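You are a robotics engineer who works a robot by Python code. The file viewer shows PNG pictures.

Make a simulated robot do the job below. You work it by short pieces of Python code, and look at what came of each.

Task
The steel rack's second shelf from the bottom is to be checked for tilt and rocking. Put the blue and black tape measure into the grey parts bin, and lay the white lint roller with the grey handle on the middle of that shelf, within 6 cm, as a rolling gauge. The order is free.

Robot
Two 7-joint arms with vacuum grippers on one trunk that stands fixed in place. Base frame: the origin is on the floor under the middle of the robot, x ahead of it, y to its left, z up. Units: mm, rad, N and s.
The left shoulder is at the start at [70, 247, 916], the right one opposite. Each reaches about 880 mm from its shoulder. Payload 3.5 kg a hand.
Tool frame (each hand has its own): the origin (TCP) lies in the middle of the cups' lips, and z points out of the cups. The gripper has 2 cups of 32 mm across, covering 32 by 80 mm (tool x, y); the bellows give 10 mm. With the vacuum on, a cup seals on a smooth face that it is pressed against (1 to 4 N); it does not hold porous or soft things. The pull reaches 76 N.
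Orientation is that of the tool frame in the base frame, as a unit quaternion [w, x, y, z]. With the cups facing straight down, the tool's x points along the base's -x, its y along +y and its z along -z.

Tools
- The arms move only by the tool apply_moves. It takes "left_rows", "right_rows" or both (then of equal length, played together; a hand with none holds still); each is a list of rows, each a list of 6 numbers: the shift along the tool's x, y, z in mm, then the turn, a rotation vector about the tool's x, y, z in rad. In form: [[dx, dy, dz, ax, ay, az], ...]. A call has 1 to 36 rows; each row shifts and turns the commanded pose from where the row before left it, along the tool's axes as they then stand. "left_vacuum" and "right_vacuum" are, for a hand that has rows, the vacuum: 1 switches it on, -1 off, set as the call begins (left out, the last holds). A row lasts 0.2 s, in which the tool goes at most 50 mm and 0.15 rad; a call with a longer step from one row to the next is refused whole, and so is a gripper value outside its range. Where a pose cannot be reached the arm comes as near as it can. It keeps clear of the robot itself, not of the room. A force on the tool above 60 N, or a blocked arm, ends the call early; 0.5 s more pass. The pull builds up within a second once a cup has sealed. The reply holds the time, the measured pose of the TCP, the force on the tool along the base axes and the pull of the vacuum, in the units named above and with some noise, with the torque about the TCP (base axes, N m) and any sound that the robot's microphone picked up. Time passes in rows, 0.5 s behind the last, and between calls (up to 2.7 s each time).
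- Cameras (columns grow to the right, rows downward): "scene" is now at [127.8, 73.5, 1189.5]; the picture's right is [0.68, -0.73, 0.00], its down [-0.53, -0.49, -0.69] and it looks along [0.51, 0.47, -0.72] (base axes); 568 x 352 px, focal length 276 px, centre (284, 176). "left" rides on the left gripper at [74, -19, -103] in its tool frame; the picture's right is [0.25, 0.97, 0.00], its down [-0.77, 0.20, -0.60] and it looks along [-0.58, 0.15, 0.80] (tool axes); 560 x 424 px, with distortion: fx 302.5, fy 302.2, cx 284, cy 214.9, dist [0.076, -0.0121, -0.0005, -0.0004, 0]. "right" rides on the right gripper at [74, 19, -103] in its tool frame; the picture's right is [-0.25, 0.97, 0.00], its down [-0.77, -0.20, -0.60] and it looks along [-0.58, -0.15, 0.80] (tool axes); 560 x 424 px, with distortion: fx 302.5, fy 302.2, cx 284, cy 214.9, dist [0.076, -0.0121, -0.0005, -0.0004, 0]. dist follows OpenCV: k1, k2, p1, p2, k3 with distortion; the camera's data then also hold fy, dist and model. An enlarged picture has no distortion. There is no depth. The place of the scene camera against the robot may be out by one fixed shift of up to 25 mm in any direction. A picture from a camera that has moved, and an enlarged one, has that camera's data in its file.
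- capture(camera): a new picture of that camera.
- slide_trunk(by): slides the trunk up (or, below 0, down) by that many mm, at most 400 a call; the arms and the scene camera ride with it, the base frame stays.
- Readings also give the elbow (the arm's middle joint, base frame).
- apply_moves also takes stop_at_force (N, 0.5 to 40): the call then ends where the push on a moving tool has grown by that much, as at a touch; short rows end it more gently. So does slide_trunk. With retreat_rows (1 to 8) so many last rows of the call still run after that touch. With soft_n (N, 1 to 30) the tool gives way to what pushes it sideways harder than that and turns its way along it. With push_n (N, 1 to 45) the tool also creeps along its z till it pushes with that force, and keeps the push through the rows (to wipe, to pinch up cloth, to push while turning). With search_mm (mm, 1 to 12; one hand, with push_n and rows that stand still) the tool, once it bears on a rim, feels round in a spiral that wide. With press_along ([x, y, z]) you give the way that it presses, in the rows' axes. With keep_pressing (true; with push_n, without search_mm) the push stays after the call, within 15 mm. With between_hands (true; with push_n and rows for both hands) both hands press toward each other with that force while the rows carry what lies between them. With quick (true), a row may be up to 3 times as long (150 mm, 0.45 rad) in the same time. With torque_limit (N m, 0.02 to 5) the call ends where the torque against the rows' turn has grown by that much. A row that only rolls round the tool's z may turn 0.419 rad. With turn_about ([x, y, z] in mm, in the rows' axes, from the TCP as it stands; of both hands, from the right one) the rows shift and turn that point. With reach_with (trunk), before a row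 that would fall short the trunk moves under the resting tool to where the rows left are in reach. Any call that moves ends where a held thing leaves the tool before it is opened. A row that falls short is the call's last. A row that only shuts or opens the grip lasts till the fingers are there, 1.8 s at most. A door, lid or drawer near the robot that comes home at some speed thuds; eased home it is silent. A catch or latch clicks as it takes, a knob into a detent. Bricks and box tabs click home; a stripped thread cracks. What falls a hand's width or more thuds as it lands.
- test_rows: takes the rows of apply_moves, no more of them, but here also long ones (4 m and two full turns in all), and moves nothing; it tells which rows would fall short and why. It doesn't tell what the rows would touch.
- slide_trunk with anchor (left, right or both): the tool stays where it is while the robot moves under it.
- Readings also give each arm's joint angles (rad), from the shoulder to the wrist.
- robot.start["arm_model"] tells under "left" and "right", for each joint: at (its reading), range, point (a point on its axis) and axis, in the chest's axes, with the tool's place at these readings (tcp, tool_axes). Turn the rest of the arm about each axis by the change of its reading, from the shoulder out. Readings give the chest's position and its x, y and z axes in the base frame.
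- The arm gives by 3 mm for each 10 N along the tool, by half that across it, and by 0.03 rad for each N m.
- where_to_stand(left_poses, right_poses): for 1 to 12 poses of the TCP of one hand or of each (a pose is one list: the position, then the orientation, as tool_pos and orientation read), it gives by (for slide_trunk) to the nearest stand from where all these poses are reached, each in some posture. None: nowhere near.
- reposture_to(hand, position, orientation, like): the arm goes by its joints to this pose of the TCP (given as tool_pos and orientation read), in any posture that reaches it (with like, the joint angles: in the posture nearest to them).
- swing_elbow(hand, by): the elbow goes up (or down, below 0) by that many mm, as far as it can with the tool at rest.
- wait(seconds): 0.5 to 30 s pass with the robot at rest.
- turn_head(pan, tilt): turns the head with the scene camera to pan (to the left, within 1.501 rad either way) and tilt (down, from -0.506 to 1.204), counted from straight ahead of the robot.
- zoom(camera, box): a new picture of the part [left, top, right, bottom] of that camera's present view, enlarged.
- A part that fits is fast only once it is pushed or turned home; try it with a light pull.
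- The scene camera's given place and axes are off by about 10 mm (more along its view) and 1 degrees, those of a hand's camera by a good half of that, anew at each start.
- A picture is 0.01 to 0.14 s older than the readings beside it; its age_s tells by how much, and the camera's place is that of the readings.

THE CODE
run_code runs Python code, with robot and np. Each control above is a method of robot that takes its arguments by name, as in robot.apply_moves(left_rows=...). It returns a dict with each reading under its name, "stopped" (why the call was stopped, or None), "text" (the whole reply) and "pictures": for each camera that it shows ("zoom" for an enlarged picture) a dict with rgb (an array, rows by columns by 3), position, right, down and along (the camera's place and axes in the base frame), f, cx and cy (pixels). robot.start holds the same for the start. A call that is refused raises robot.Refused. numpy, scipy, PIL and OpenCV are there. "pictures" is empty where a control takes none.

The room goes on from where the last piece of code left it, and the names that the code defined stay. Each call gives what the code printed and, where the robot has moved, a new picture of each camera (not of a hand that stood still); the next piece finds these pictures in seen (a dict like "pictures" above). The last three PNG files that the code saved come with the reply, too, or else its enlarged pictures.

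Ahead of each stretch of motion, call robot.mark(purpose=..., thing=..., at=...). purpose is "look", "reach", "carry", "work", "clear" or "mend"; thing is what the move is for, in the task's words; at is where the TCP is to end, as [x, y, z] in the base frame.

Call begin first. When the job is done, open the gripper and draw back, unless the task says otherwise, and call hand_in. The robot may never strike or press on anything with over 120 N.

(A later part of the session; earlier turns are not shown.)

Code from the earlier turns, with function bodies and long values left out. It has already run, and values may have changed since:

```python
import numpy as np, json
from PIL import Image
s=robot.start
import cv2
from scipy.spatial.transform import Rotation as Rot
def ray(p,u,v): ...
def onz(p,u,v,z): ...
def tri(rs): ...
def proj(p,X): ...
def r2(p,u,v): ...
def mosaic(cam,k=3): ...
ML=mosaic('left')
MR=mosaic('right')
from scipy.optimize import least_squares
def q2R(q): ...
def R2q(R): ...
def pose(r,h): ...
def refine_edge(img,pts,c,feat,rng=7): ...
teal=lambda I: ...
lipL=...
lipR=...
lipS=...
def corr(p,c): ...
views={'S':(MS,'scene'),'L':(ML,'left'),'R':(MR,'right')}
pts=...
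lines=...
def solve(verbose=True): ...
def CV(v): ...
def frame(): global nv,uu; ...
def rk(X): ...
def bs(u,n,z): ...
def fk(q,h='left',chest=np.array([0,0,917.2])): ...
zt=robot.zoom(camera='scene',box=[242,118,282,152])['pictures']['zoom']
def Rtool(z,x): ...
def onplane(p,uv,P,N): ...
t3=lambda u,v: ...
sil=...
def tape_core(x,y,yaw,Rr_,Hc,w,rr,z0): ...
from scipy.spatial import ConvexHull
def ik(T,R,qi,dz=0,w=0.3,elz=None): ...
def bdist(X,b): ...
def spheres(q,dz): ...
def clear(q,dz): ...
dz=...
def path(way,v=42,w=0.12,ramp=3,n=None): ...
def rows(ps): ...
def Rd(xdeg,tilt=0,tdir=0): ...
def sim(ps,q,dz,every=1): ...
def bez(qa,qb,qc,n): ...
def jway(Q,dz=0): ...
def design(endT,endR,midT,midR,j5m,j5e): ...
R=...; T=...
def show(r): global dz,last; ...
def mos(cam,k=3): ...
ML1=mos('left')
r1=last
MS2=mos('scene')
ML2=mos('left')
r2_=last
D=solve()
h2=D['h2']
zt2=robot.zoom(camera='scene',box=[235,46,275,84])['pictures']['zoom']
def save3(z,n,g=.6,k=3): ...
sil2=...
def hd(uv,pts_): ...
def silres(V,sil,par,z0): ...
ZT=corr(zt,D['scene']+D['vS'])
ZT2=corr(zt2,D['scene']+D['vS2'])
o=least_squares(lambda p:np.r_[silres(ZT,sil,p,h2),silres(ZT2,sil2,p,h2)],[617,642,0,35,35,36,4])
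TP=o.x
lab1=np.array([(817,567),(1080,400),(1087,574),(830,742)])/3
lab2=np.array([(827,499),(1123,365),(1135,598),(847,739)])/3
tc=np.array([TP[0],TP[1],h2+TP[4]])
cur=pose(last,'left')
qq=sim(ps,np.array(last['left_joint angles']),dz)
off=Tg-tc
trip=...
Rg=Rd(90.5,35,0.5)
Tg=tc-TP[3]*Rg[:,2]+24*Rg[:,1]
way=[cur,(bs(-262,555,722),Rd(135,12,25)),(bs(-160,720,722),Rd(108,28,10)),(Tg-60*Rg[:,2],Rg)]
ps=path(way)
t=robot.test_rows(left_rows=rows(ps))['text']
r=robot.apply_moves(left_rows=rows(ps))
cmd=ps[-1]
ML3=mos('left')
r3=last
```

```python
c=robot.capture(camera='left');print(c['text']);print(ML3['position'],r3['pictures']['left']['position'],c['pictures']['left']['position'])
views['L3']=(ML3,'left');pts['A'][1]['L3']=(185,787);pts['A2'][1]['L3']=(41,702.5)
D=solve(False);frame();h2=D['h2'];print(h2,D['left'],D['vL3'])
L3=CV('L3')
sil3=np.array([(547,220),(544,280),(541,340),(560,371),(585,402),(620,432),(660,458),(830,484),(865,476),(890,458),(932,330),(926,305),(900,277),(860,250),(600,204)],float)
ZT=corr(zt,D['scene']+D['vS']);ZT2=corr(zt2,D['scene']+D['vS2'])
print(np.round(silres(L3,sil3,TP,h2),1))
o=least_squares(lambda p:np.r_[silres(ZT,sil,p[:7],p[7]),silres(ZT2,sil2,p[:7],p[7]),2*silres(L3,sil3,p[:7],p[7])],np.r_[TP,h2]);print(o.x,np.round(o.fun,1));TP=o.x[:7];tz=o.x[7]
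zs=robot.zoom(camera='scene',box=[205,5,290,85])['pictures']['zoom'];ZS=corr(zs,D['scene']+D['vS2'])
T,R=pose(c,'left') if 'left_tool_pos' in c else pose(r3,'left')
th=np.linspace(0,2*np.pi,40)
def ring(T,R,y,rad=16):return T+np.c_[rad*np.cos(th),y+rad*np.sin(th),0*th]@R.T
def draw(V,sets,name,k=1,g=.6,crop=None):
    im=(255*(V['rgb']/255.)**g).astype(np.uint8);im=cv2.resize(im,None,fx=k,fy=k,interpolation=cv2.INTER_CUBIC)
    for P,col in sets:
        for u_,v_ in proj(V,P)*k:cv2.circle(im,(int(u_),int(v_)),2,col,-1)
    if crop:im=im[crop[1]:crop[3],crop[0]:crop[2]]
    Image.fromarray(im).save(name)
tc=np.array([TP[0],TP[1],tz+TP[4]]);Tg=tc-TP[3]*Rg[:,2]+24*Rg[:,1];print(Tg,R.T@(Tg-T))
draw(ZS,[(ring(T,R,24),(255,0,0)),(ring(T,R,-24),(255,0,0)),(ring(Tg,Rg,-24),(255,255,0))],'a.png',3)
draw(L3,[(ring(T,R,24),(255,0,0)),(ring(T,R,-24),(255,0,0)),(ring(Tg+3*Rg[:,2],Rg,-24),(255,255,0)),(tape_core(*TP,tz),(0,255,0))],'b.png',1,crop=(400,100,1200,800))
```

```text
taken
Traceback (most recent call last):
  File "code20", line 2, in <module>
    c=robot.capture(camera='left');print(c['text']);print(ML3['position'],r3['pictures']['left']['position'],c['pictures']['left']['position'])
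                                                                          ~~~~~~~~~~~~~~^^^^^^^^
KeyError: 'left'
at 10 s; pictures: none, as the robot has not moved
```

```python
T,R=pose(r3,'left');print(c.keys(),R.T@(ML3['position']-T))
views['L3']=(ML3,'left');pts['A'][1]['L3']=(185,787);pts['A2'][1]['L3']=(41,702.5)
D=solve(False);frame();h2=D['h2'];print(h2,D['left'],D['vL3'])
L3=CV('L3')
sil3=np.array([(547,220),(544,280),(541,340),(560,371),(585,402),(620,432),(660,458),(830,484),(865,476),(890,458),(932,330),(926,305),(900,277),(860,250),(600,204)],float)
ZT=corr(zt,D['scene']+D['vS']);ZT2=corr(zt2,D['scene']+D['vS2'])
print(np.round(silres(L3,sil3,TP,h2),1))
o=least_squares(lambda p:np.r_[silres(ZT,sil,p[:7],p[7]),silres(ZT2,sil2,p[:7],p[7]),2*silres(L3,sil3,p[:7],p[7])],np.r_[TP,h2]);print(o.x,np.round(o.fun,1));TP=o.x[:7];tz=o.x[7]
zs=robot.zoom(camera='scene',box=[205,5,290,85])['pictures']['zoom'];ZS=corr(zs,D['scene']+D['vS2'])
th=np.linspace(0,2*np.pi,40)
def ring(T,R,y,rad=16):return T+np.c_[rad*np.cos(th),y+rad*np.sin(th),0*th]@R.T
def draw(V,sets,name,k=1,g=.6,crop=None):
    im=(255*(V['rgb']/255.)**g).astype(np.uint8);im=cv2.resize(im,None,fx=k,fy=k,interpolation=cv2.INTER_CUBIC)
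    for P,col in sets:
        for u_,v_ in proj(V,P)*k:cv2.circle(im,(int(u_),int(v_)),2,col,-1)
    if crop:im=im[crop[1]:crop[3],crop[0]:crop[2]]
    Image.fromarray(im).save(name)
tc=np.array([TP[0],TP[1],tz+TP[4]]);Tg=tc-TP[3]*Rg[:,2]+24*Rg[:,1];print(Tg,R.T@(Tg-T))
draw(ZS,[(ring(T,R,24),(255,0,0)),(ring(T,R,-24),(255,0,0)),(ring(Tg,Rg,-24),(255,255,0))],'a.png',3)
draw(L3,[(ring(T,R,24),(255,0,0)),(ring(T,R,-24),(255,0,0)),(ring(Tg+3*Rg[:,2],Rg,-24),(255,255,0)),(tape_core(*TP,tz),(0,255,0))],'b.png',1,crop=(400,100,1200,800))
```

```text
dict_keys(['stopped', 'text', 'taken', 'pictures']) [  72.372  -17.816 -103.006]
598.4688609120793 [ 0.76  -2.418  1.183 -0.005 -0.003 -0.003] [-0.201 -0.075 -0.153  0.    -0.     0.   ]
[ 0.3 -0.8 -0.9 -1.2 -0.9 -1.4 -0.7 -0.3  0.4  0.7  1.2  1.1  0.5  0.1
  1. ]
[614.88  637.778   0.011  35.799  32.476  34.288   5.994 597.856] [-0.2 -0.2 -0.3 -0.4 -0.1  0.1 -1.3 -0.6  0.5  0.1 -0.1 -0.4 -0.9 -0.6
 -0.  -0.2 -0.1  0.5  0.3 -0.5 -0.7  0.2  0.5  0.2  0.2 -0.  -0.1  0.1
 -0.2 -1.1 -0.3  0.5  0.3  0.3 -0.2 -0.8 -0.9 -0.7 -0.   0.2 -0.4 -0.2
  0.4  0.5 -0.2 -0.5 -0.5  1.2 -0.  -0.3 -0.1  0.6 -0.6  0.7 -0.1  0.6
  0.5  0.7  0.6 -0.  -0.6  0.7]
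[614.007 637.771 673.422] [ 3.26   2.271 58.349]
at 10 s; pictures: a.png, b.png
```

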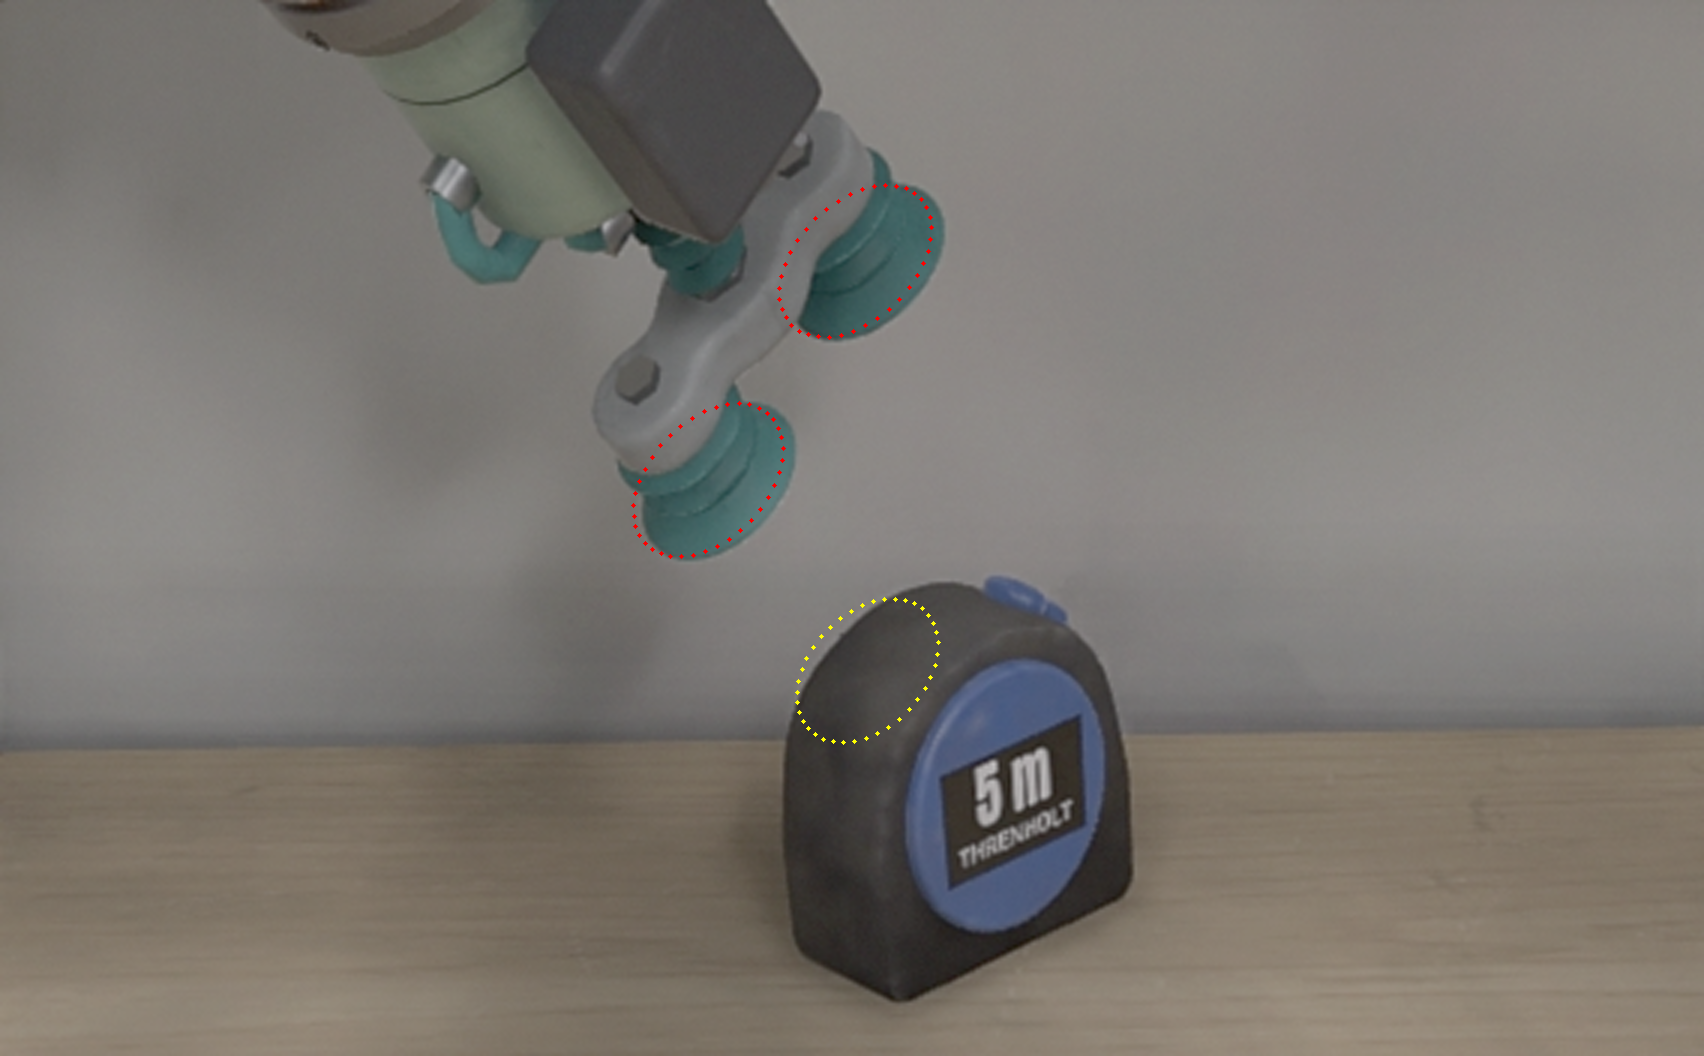

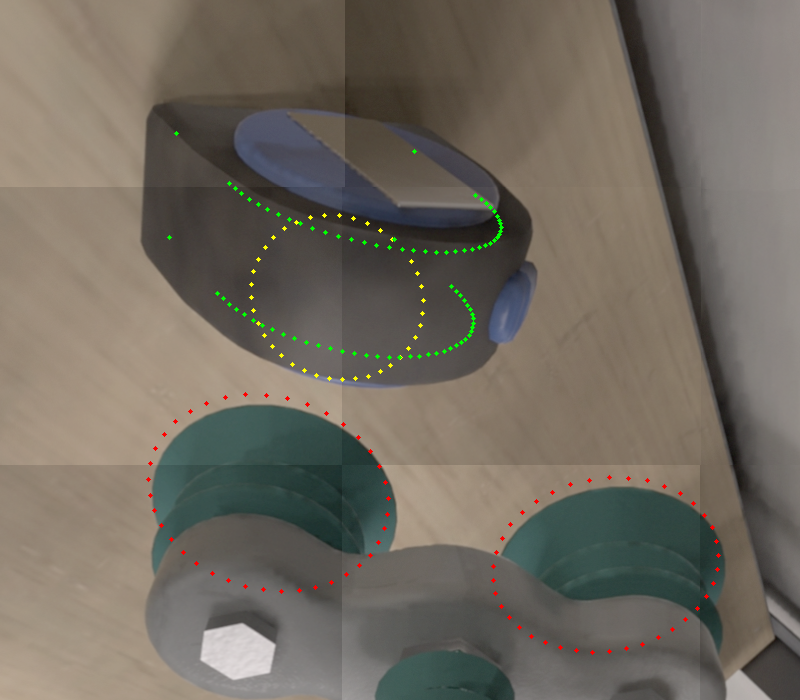

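```python
def Rct(h):
    sg=1 if h=='left' else -1
    al=np.array([-.5836,.1517*sg,.7977]);rt=np.array([.2522*sg,.9677,0]);al/=np.linalg.norm(al);rt-=al*(rt@al);rt/=np.linalg.norm(rt)
    return np.c_[rt,np.cross(al,rt),al],np.array([74,-19.2*sg,-103])
def campose(p,h='left'):
    Rc=np.array([p['right'],p['down'],p['along']]).T;U,_,Vt=np.linalg.svd(Rc);A,o_=Rct(h);R=U@Vt@A.T
    return np.array(p['position'])-R@o_,R
def now(): return campose(robot.capture(camera='left')['pictures']['left'])
for m,r_ in((ML,s),(ML1,r1),(ML2,r2_),(ML3,r3)):
    a_,b_=campose(m),pose(r_,'left');print(a_[0],a_[0]-b_[0],Rot.from_matrix(a_[1]@b_[1].T).as_rotvec())
views['S3']=(dict(zs,f=zs['f']*.6,cx=zs['cx']*.6,cy=zs['cy']*.6),'scene')
lipS3={24:np.array([(895,184),(930,196),(944,232),(930,278),(890,322),(840,341),(812,336)])*.2,-24:np.array([(748,402),(782,414),(795,450),(780,497),(742,540),(690,560),(655,546)])*.2}
lips=[('L',campose(ML),lipL),('L1',campose(ML1),lipL),('L3',campose(ML3),lipL),('R',campose(MR,'right'),lipR),('S',campose(MR,'right'),lipS),('S3',campose(ML3),lipS3)]
D=solve(False);frame();h2=D['h2'];print(h2,D['left'],D['scene'],D['vL3'],D['vS3'])
L3=CV('L3');ZT=corr(zt,D['scene']+D['vS']);ZT2=corr(zt2,D['scene']+D['vS2'])
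o=least_squares(lambda p:np.r_[silres(ZT,sil,p[:7],p[7]),silres(ZT2,sil2,p[:7],p[7]),2*silres(L3,sil3,p[:7],p[7])],np.r_[TP,h2]);print(o.x,np.round(o.fun,1));TP=o.x[:7];tz=o.x[7]
T,R=now();tc=np.array([TP[0],TP[1],tz+TP[4]]);Tg=tc-TP[3]*Rg[:,2]+24*Rg[:,1];print(Tg,R.T@(Tg-T))
```

```text
[ 347.642  400.151 1124.068] [ 1.042  0.551 -0.732] [ 0.    -0.004  0.003]
[  50.788  522.825 1011.296] [ 0.788  0.325 -1.104] [-0.001 -0.001  0.   ]
[ 51.869 523.252 773.082] [ 1.669 -0.348 -0.518] [-0.    -0.001  0.   ]
[580.11  632.686 721.065] [ 1.31  -1.714  1.065] [-0.002 -0.002  0.001]
598.4195027156388 [ 1.13  -2.002  2.169 -0.006 -0.004 -0.003] [ 10.216 -14.954  -8.059  -0.003  -0.016  -0.009] [-0.011  0.068 -0.074  0.    -0.     0.   ] [-0.138 -0.219 -0.059  0.001 -0.001 -0.   ]
[615.515 636.9     0.01   35.773  32.482  34.211   5.948 598.024] [-0.1 -0.2 -0.3 -0.4 -0.   0.2 -1.2 -0.6  0.5  0.1 -0.1 -0.4 -0.9 -0.6
 -0.  -0.2 -0.1  0.5  0.3 -0.5 -0.6  0.2  0.5  0.2  0.1 -0.1 -0.   0.1
 -0.2 -1.1 -0.3  0.5  0.4  0.3 -0.1 -0.7 -0.8 -0.6  0.   0.3 -0.3 -0.2
  0.5  0.5 -0.2 -0.5 -0.4  1.2 -0.1 -0.4 -0.1  0.5 -0.6  0.7 -0.1  0.5
  0.5  0.6  0.5 -0.  -0.6  0.7]
[614.656 636.893 673.575] [ 4.171  1.127 58.718]
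at 10 s; pictures: none, as the robot has not moved
```

```python
def line(a,b,fr):
    rv=Rot.from_matrix(a[1].T@b[1]).as_rotvec()
    return [a]+[(a[0]+f*(b[0]-a[0]),a[1]@Rot.from_rotvec(f*rv).as_matrix()) for f in fr]
fl=lambda v:[float(x) for x in v]
robot.mark(purpose='reach',thing='blue and black tape measure',at=fl(Tg+5*Rg[:,2]))
r=robot.apply_moves(left_rows=rows(line(now(),(Tg-12*Rg[:,2],Rg),[.3,.72,1])));show(r)
cur=now();print(cur[0],Rg.T@(Tg-cur[0]))
ps=[cur]+[(Tg+d*Rg[:,2],Rg) for d in(-8,-4,-1,1,3,5,7,9,11)]
r=robot.apply_moves(left_rows=rows(ps),left_vacuum=1,stop_at_force=3.5);show(r)
cur=now();print(cur[0],Rg.T@(cur[0]-Tg));print(r['text'])
save3(robot.zoom(camera='scene',box=[215,15,290,85])['pictures']['zoom'],'a.png',k=2)
save3(robot.zoom(camera='left',box=[130,90,400,300])['pictures']['zoom'],'b.png',k=2)
```

```text
stopped None | t 11.5 | tcp [606.3 641.  682.3] rack [-23.9 882.  682.3] z [ 0.572  0.002 -0.82 ] x [-0.005  1.    -0.002]
F [0.3, 0.1, -0.3] M [0.05, -0.03, 0.0] pull 0.0 q [ 2.424  0.447 -0.932  1.044 -0.995 -0.55  -1.578] elbow [-92. 502. 900.] dz -241.6 {'sh3': 88, 'sh2': 63, 'postL': 282, 'postR': 488, 'wall': 72}
left joints allow a turn about the tool's z of [1.745, -6.109]
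[608.082 640.528 682.793] [-3.692  0.071 11.303]
stopped stopped in row 7 (left hand): the force on the tool changed by as much as was asked; the commanded pose now lies on the row's line, as far along as the tool got | t 13.4 | tcp [615.4 635.5 672.2] rack [-13.5 884.5 672.2] z [ 0.541  0.019 -0.841] x [-0.018  1.     0.011]
F [0.1, 0.1, 0.0] M [0.04, 0.91, 0.02] pull 37.5 q [ 2.391  0.426 -0.92   1.033 -0.974 -0.564 -1.557] elbow [-82. 507. 893.] dz -241.6 {'sh3': 93, 'sh2': 55, 'postL': 297, 'postR': 476, 'wall': 70}
left joints allow a turn about the tool's z of [1.745, -6.109]
stopped in row 7 (left hand) the force on the tool changed by as much as was asked; the commanded pose now lies on the row's line, as far along as the tool got
[614.543 634.595 671.859] [-2.297 -1.093  1.33 ]
t: 13.4
left_tool_pos: [615.4, 635.5, 672.2]
left_orientation: [0.194, 0.673, 0.683, 0.205]
left_contact_force: [0.1, 0.1, 0.0]
left_wrist_torque: [0.04, 0.91, 0.02]
left_pull: 37.5
left_joint angles: [2.391, 0.426, -0.92, 1.033, -0.974, -0.564, -1.557]
left_elbow: [300.0, 416.9, 892.6]
right_tool_pos: [458.1, 20.9, 711.3]
right_orientation: [0.0, 0.0, 1.0, 0.001]
right_contact_force: [0.4, 0.1, 0.3]
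right_wrist_torque: [0.02, 0.02, -0.01]
right_pull: 0.0
right_joint angles: [2.662, -0.065, 0.965, 1.548, 0.873, -1.103, 0.105]
right_elbow: [246.4, -198.5, 982.8]
left joints allow a turn about the tool's z of: [1.745, -6.109]
trunk travel left (down, up): [-172.0, 668.0]
chest position: [-0.0, -0.3, 675.6]
chest axes: [[1.0, 0.0, 0.0], [0.0, 1.0, 0.0], [0.0, 0.0, 1.0]]
head pan, tilt: [0.749, 0.81]
stopped in row 7 (left hand): the force on the tool changed by as much as was asked; the commanded pose now lies on the row's line, as far along as the tool got
at 13 s; pictures: scene, left, a.png, b.png
```

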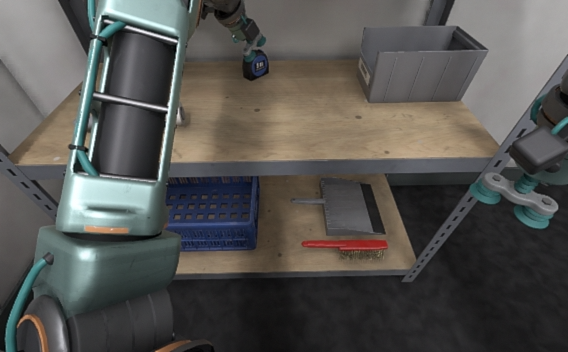

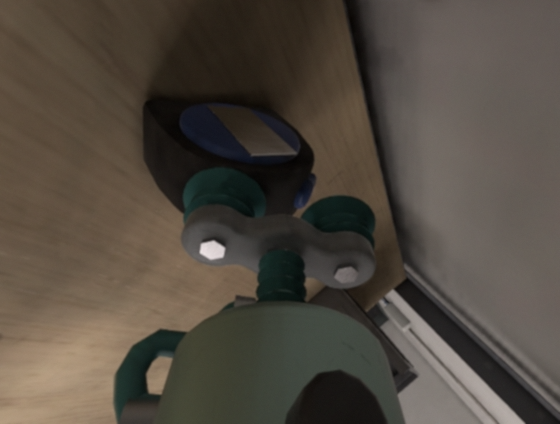

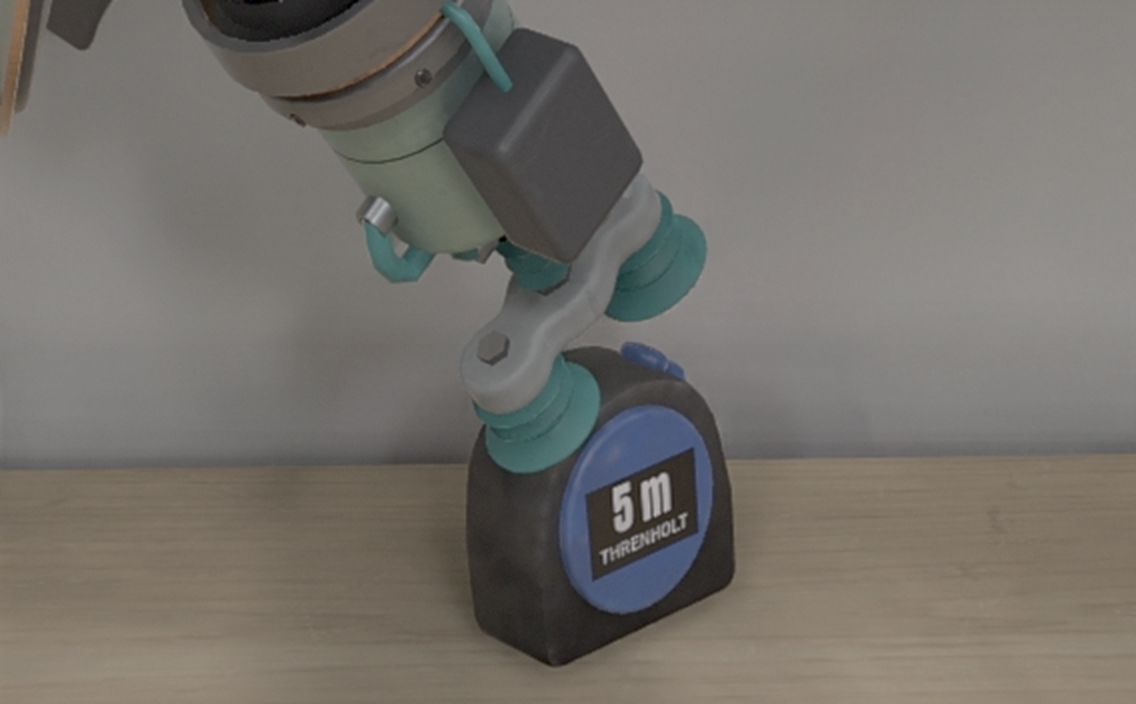

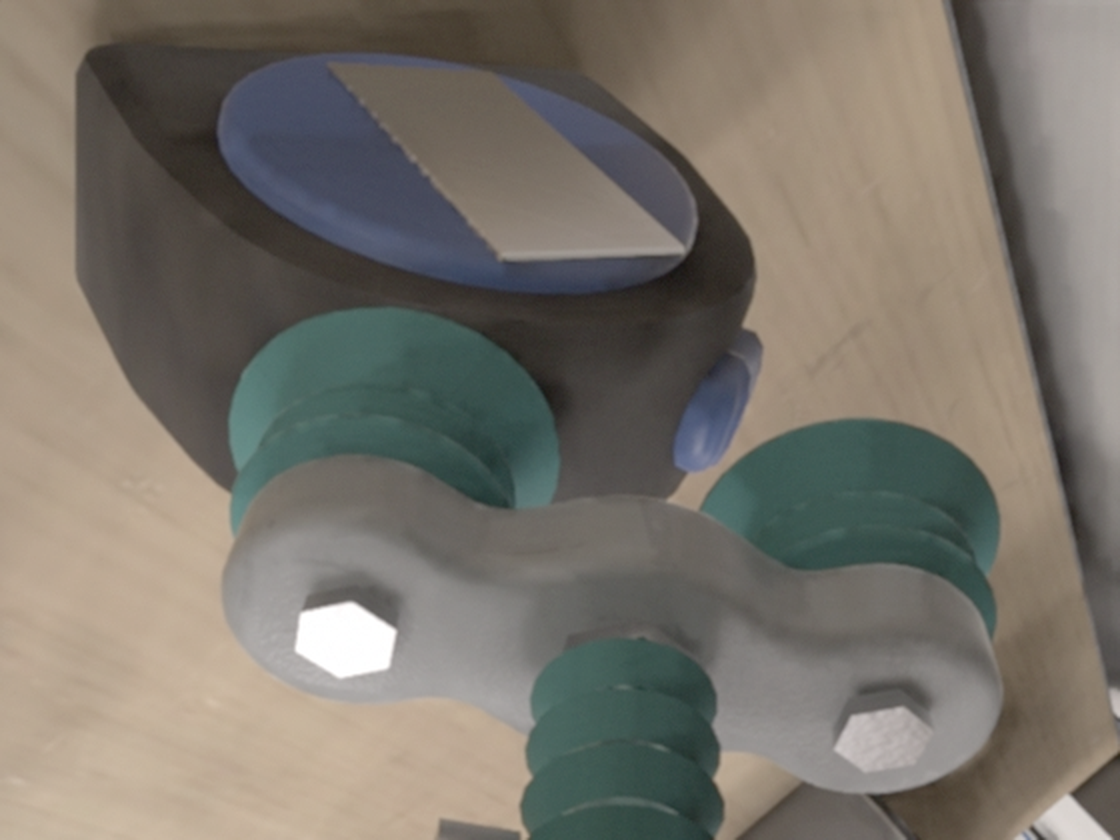

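```python
T3,R3=campose(ML3);ZS=corr(zs,D['scene']+D['vS3'])
for uv in[(718,243),(820,92),(605,70),(528,50),(635,205),(480,280),(425,180)]:
    o_,d_=ray(ZS,uv[0]/3,uv[1]/3);o_=R3.T@(o_-T3);d_=R3.T@d_
    print(uv,[np.round(o_+d_*(x-o_[0])/d_[0]) for x in(0,-20,-35,-45,-55)])
zw=robot.zoom(camera='scene',box=[160,0,300,87])['pictures']['zoom'];save3(zw,'a.png',k=2)
grasp=now();q=np.array(last['left_joint angles'])
for yaw in(0,-15,-30,-45):
    Y=Rot.from_euler('z',yaw,degrees=True).as_matrix();Rb=Y@Rg;off=Y@(grasp[0]-tc)
    for u in(320,335):
        trip=[(grasp[0],Rg),(grasp[0]+bs(60,-40,95),Rg),(bs(u,815,tc[2]+95)+off,Rb),(bs(u,815,tc[2])+off,Rb)]
        print(yaw,u,robot.test_rows(left_rows=rows(trip))['text'][:150],np.round(ik(*trip[2],q,dz,w=3)[0],2))
```

```text
(718, 243) [array([  0.,   3., -28.]), array([-20.,  -5., -43.]), array([-35., -11., -55.]), array([-45., -15., -62.]), array([-55., -19., -70.])]
(820, 92) [array([  0.,  35., -28.]), array([-20.,  26., -43.]), array([-35.,  19., -55.]), array([-45.,  14., -62.]), array([-55.,  10., -70.])]
(605, 70) [array([  0.,   5., -65.]), array([-20.,  -3., -78.]), array([-35.,  -9., -89.]), array([-45., -13., -96.]), array([ -55.,  -17., -103.])]
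(528, 50) [array([  0.,  -4., -78.]), array([-20., -11., -91.]), array([ -35.,  -17., -101.]), array([ -45.,  -21., -108.]), array([ -55.,  -25., -115.])]
(635, 205) [array([  0.,  -5., -46.]), array([-20., -13., -60.]), array([-35., -19., -71.]), array([-45., -23., -79.]), array([-55., -26., -86.])]
(480, 280) [array([  0., -35., -62.]), array([-20., -42., -76.]), array([-35., -47., -87.]), array([-45., -50., -94.]), array([ -55.,  -53., -100.])]
(425, 180) [array([  0., -31., -80.]), array([-20., -38., -94.]), array([ -35.,  -43., -103.]), array([ -45.,  -47., -110.]), array([ -55.,  -50., -117.])]
0 320 every row is in reach [ 2.19  0.15 -0.26  0.49 -0.51 -1.03 -1.26]
0 335 every row is in reach [ 2.14  0.14 -0.17  0.39 -0.39 -1.1  -1.35]
-15 320 every row is in reach [ 2.14  0.24 -0.02  0.39 -0.43 -1.15 -1.62]
-15 335 every row is in reach [ 2.08  0.21  0.08  0.28 -0.24 -1.22 -1.77]
-30 320 left hand would fall short: row 2 (row 2: the arm is stretched; short by 9.0 mm and 0.017 rad; another posture of the arm reaches the last pose; with  [ 2.04  0.26  0.28  0.21 -0.07 -1.35 -2.21]
-30 335 left hand would fall short: row 2 (row 2: the arm is stretched; short by 24.0 mm and 0.035 rad; another posture of the arm reaches the last pose; with [ 2.02  0.24  0.29  0.19 -0.03 -1.33 -2.23]
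-45 320 left hand would fall short: row 2, 3 (row 2: the arm is stretched; short by 43.0 mm and 0.122 rad; another posture of the arm reaches the last pose; w [ 2.02  0.29  0.4   0.19 -0.02 -1.42 -2.5 ]
-45 335 left hand would fall short: row 2, 3 (row 2: the arm is stretched; short by 56.0 mm and 0.14 rad; the last pose is in reach with the trunk moved by 50 [ 2.01  0.27  0.4   0.18 -0.01 -1.39 -2.49]
at 13 s; pictures: scene, a.png
```

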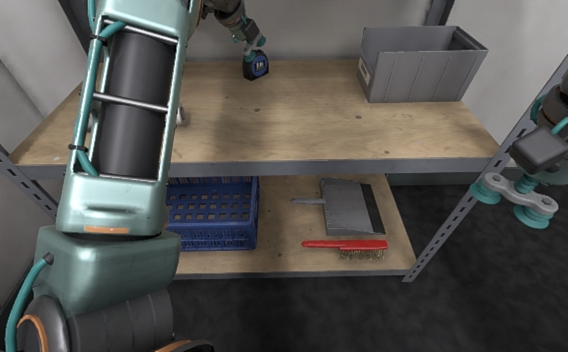

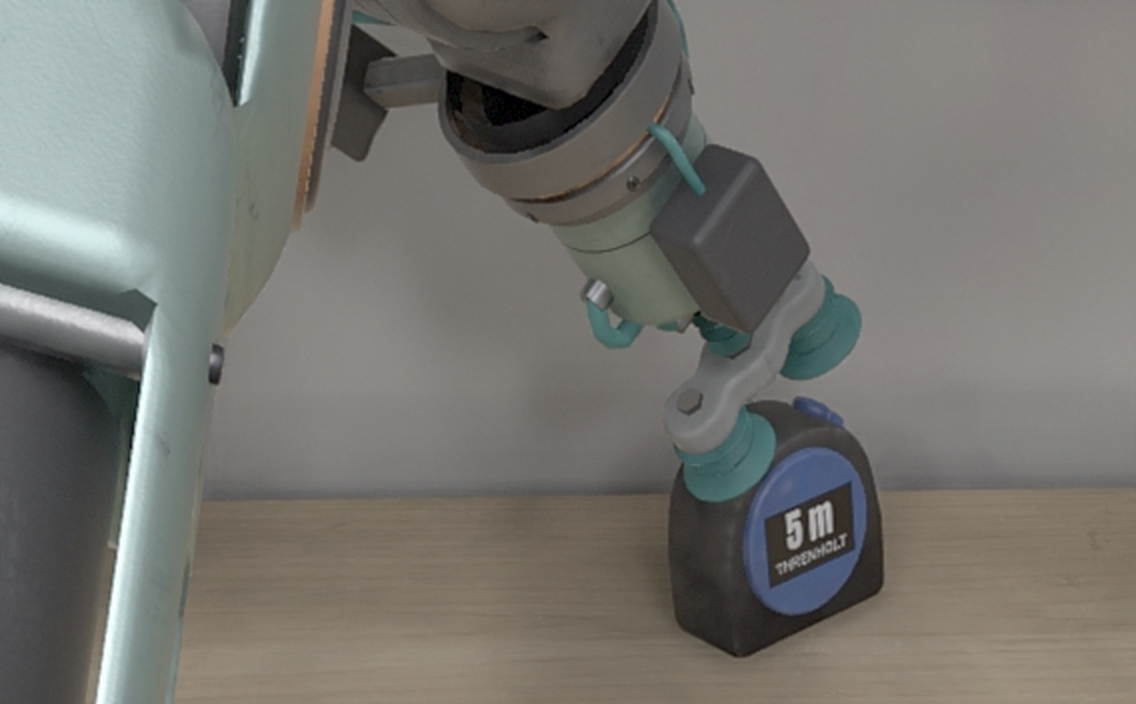

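```python
Y=Rot.from_euler('z',-12,degrees=True).as_matrix();Rb=Y@Rg;off=Y@(grasp[0]-tc)
Rm=lambda d:Rot.from_euler('z',d,degrees=True).as_matrix()@Rg
g0=(grasp[0]+np.array([0,1,0])+1*Rg[:,2],Rg)
way=[g0,(g0[0]+bs(4,-3,35),Rg),(g0[0]+bs(70,-38,92),Rm(-3)),(bs(200,812,tc[2]+100)+off,Rm(-9)),(bs(325,816,tc[2]+95)+off,Rb)]
ps=path(way,v=32);t=robot.test_rows(left_rows=rows(ps))['text'];print(t);sim(ps,q,dz,2)
assert 'every row' in t
robot.mark(purpose='carry',thing='blue and black tape measure',at=fl(bs(325,822,tc[2]+3)+off))
r=robot.apply_moves(left_rows=rows(ps));show(r);cmd=ps[-1];cur=now();print(rk(cmd[0]),rk(cur[0]))
ML4=mos('left');save3(ML4,'b.png',k=1)
save3(robot.zoom(camera='scene',box=[320,0,500,112])['pictures']['zoom'],'a.png',k=2)
```

```text
every row is in reach
0 [-14. 884. 671.] [ 2.4   0.43 -0.92  1.05 -0.98 -0.52 -1.58] 0.0 el [-87. 506. 894.] j5 [-139.  756.  860.] [92, 52, 292, 480, 70]
2 [-12. 883. 694.] [ 2.43  0.44 -0.91  1.01 -0.99 -0.58 -1.55] 0.0 el [-92. 502. 900.] j5 [-140.  755.  878.] [87, 75, 289, 486, 71]
4 [ 14. 867. 741.] [ 2.48  0.4  -0.88  0.98 -1.   -0.67 -1.48] 0.0 el [-88. 486. 917.] j5 [-120.  742.  919.] [73, 122, 299, 483, 85]
6 [ 65. 843. 766.] [ 2.51  0.31 -0.83  1.   -1.01 -0.69 -1.43] 0.0 el [-65. 468. 932.] j5 [-76. 725. 943.] [49, 147, 331, 451, 105]
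8 [123. 823. 774.] [ 2.49  0.24 -0.77  0.99 -1.   -0.69 -1.37] 0.0 el [-39. 457. 934.] j5 [-25. 714. 951.] [40, 156, 353, 393, 119]
10 [183. 811. 773.] [ 2.44  0.19 -0.68  0.92 -0.98 -0.72 -1.31] 0.0 el [-15. 458. 924.] j5 [ 29. 711. 948.] [43, 154, 367, 337, 126]
12 [245. 809. 770.] [ 2.33  0.2  -0.52  0.73 -0.92 -0.82 -1.25] 0.0 el [  4. 476. 896.] j5 [ 85. 717. 938.] [54, 151, 371, 286, 125]
14 [303. 812. 768.] [ 2.17  0.24 -0.21  0.43 -0.69 -1.06 -1.34] 0.1 el [ 25. 501. 847.] j5 [141. 721. 916.] [75, 149, 374, 246, 120]
16 [325. 814. 767.] [ 2.08  0.22 -0.03  0.28 -0.46 -1.19 -1.53] 0.1 el [ 44. 506. 819.] j5 [170. 714. 905.] [76, 143, 378, 232, 117]
stopped None | t 17.2 | tcp [803.7 345.2 765.9] rack [324.8 812.1 765.9] z [ 0.56  -0.107 -0.821] x [0.198 0.98  0.008]
F [-0.6, -1.0, -2.3] M [0.16, 0.87, 0.06] pull 37.9 q [ 2.084  0.225 -0.07   0.279 -0.532 -1.182 -1.461] elbow [ 44. 509. 818.] dz -241.6 {'sh3': 76, 'sh2': 143, 'postL': 377, 'postR': 230, 'wall': 119}
left joints allow a turn about the tool's z of [1.396, -5.411]
[325.439 813.537 766.859] [324.887 812.597 766.453]
at 17 s; pictures: scene, left, b.png, a.png
```

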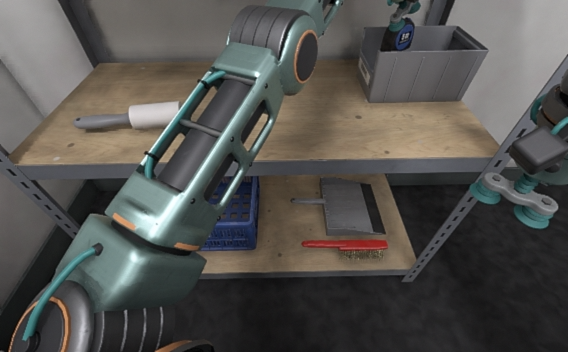

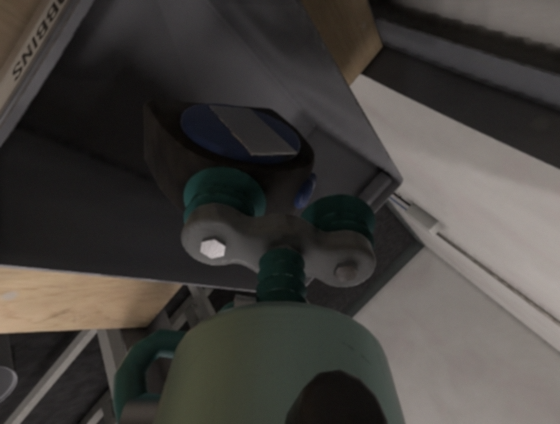

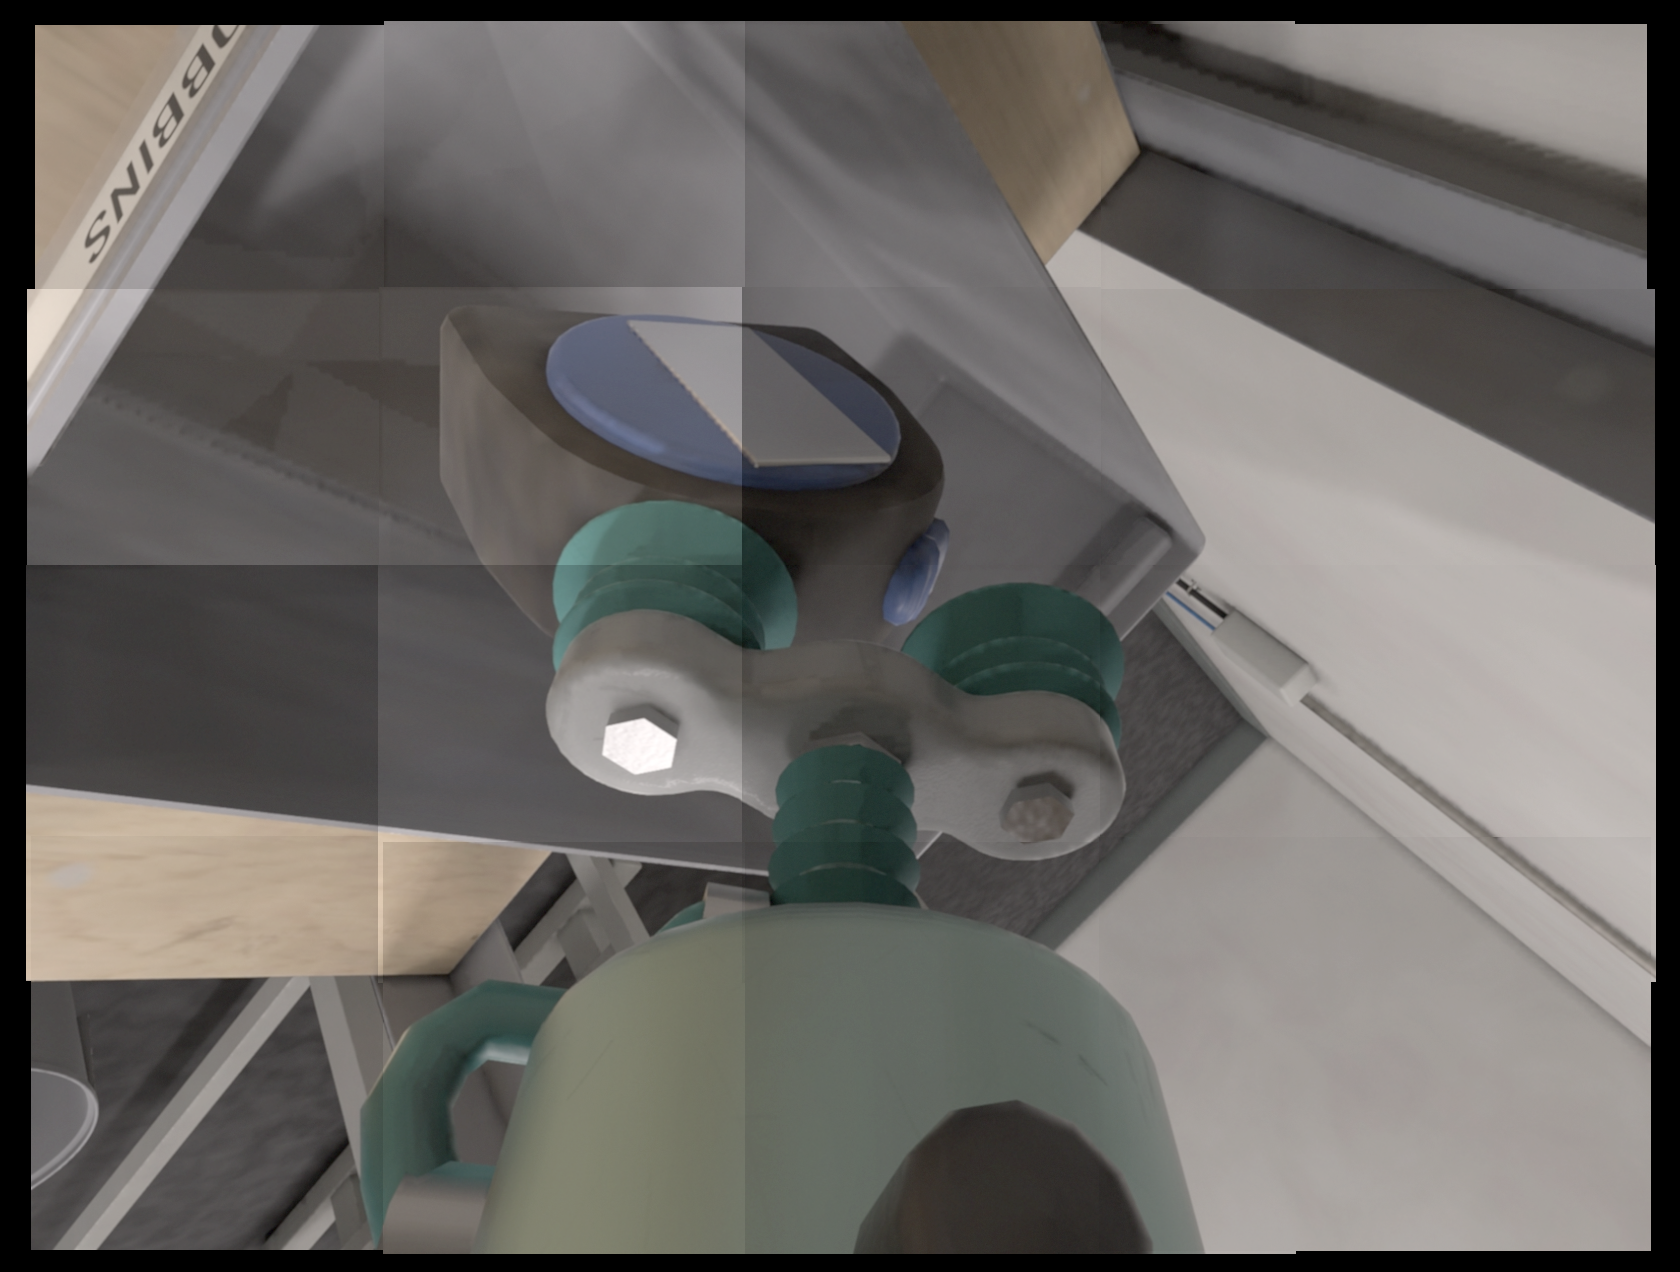

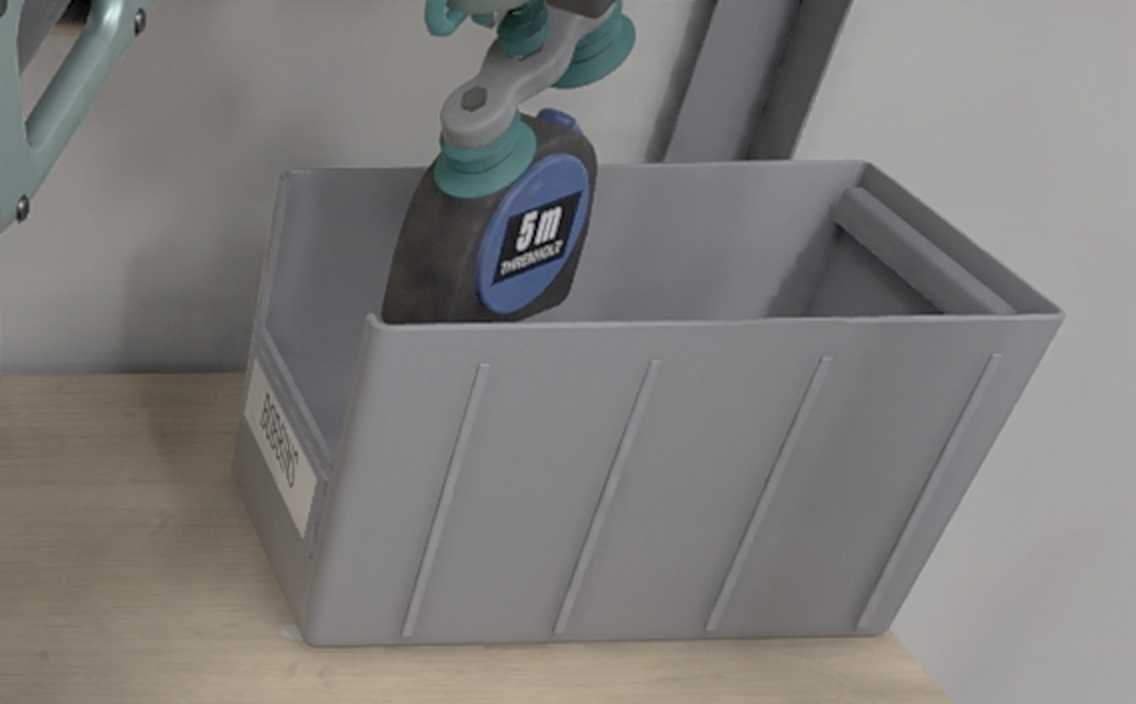

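```python
L4=corr(ML4,D['left'])
for n,l,z in[('near',[(30,787),(765,871)],722),('far',[(903,22),(1200,540)],722),('lip',[(320,25),(30,475)],660),('G',[(69,877)],h2)]:print(n,[np.round(rk(onz(L4,*uv,z))) for uv in l])
print(rk(np.r_[D['pG'],h2]))
tape_tool=(tape_core(*TP,tz)-grasp[0])@grasp[1]
P=tape_tool@cur[1].T+cur[0];P=np.array([rk(p) for p in P]);print(P.min(0)-6,P.max(0)+6)
```

```text
near [array([268., 730., 722.]), array([428., 731., 722.])]
far [array([302., 880., 722.]), array([489., 879., 722.])]
lip [array([266., 829., 660.]), array([266., 741., 660.])]
G [array([338., 586., 598.])]
[338.381 586.332 598.42 ]
[288.813 784.148 691.469] [363.825 847.869 761.029]
at 17 s; pictures: none, as the robot has not moved
```

```python
tgt=cmd[0]+bs(4,6,-77)
robot.mark(purpose='carry',thing='blue and black tape measure',at=fl(tgt-[0,0,15]))
r=robot.apply_moves(left_rows=rows(line(cmd,(tgt,Rb),[.12,.36,.64,.87,1])));show(r);cmd=(tgt,Rb)
assert r['stopped'] is None and r['left_pull']>30
r=robot.apply_moves(left_rows=rows(line(cmd,(tgt-[0,0,24],Rb),np.arange(1,9)/8)),stop_at_force=2.5);show(r);cur=now();print(rk(cur[0]))
P=tape_tool@cur[1].T+cur[0];P=np.array([rk(p) for p in P]);print(P.min(0)-6,P.max(0)+6)
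save3(robot.zoom(camera='scene',box=[320,0,500,112])['pictures']['zoom'],'a.png',k=2)
save3(robot.capture(camera='left')['pictures']['left'],'b.png',k=2)
```

```text
stopped None | t 18.9 | tcp [810.1 348.1 686.9] rack [327.3 818.7 686.9] z [ 0.56  -0.107 -0.821] x [0.198 0.98  0.008]
F [-0.4, 0.4, -3.0] M [0.16, 0.87, 0.06] pull 38.0 q [ 2.1    0.182 -0.328  0.539 -0.707 -0.843 -1.335] elbow [ 45. 501. 828.] dz -242.0 {'sh3': 137, 'sh2': 70, 'postL': 379, 'postR': 234, 'wall': 112}
left joints allow a turn about the tool's z of [1.92, -5.76]
stopped stopped in row 6 (left hand): the force on the tool changed by as much as was asked; the commanded pose now lies on the row's line, as far along as the tool got | t 20.5 | tcp [808.9 347.5 678.5] rack [326.9 817.5 678.5] z [ 0.559 -0.107 -0.822] x [0.195 0.981 0.005]
F [0.3, -0.7, -0.3] M [0.15, 0.92, 0.07] pull 37.5 q [ 2.108  0.166 -0.365  0.592 -0.716 -0.794 -1.332] elbow [ 52. 496. 829.] dz -242.0 {'sh3': 143, 'sh2': 59, 'postL': 381, 'postR': 234, 'wall': 113}
left joints allow a turn about the tool's z of [1.92, -5.76]
stopped in row 6 (left hand) the force on the tool changed by as much as was asked; the commanded pose now lies on the row's line, as far along as the tool got
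[327.07  817.506 676.613]
[290.859 789.026 601.728] [365.772 852.786 671.166]
at 20 s; pictures: scene, left, a.png, b.png
```

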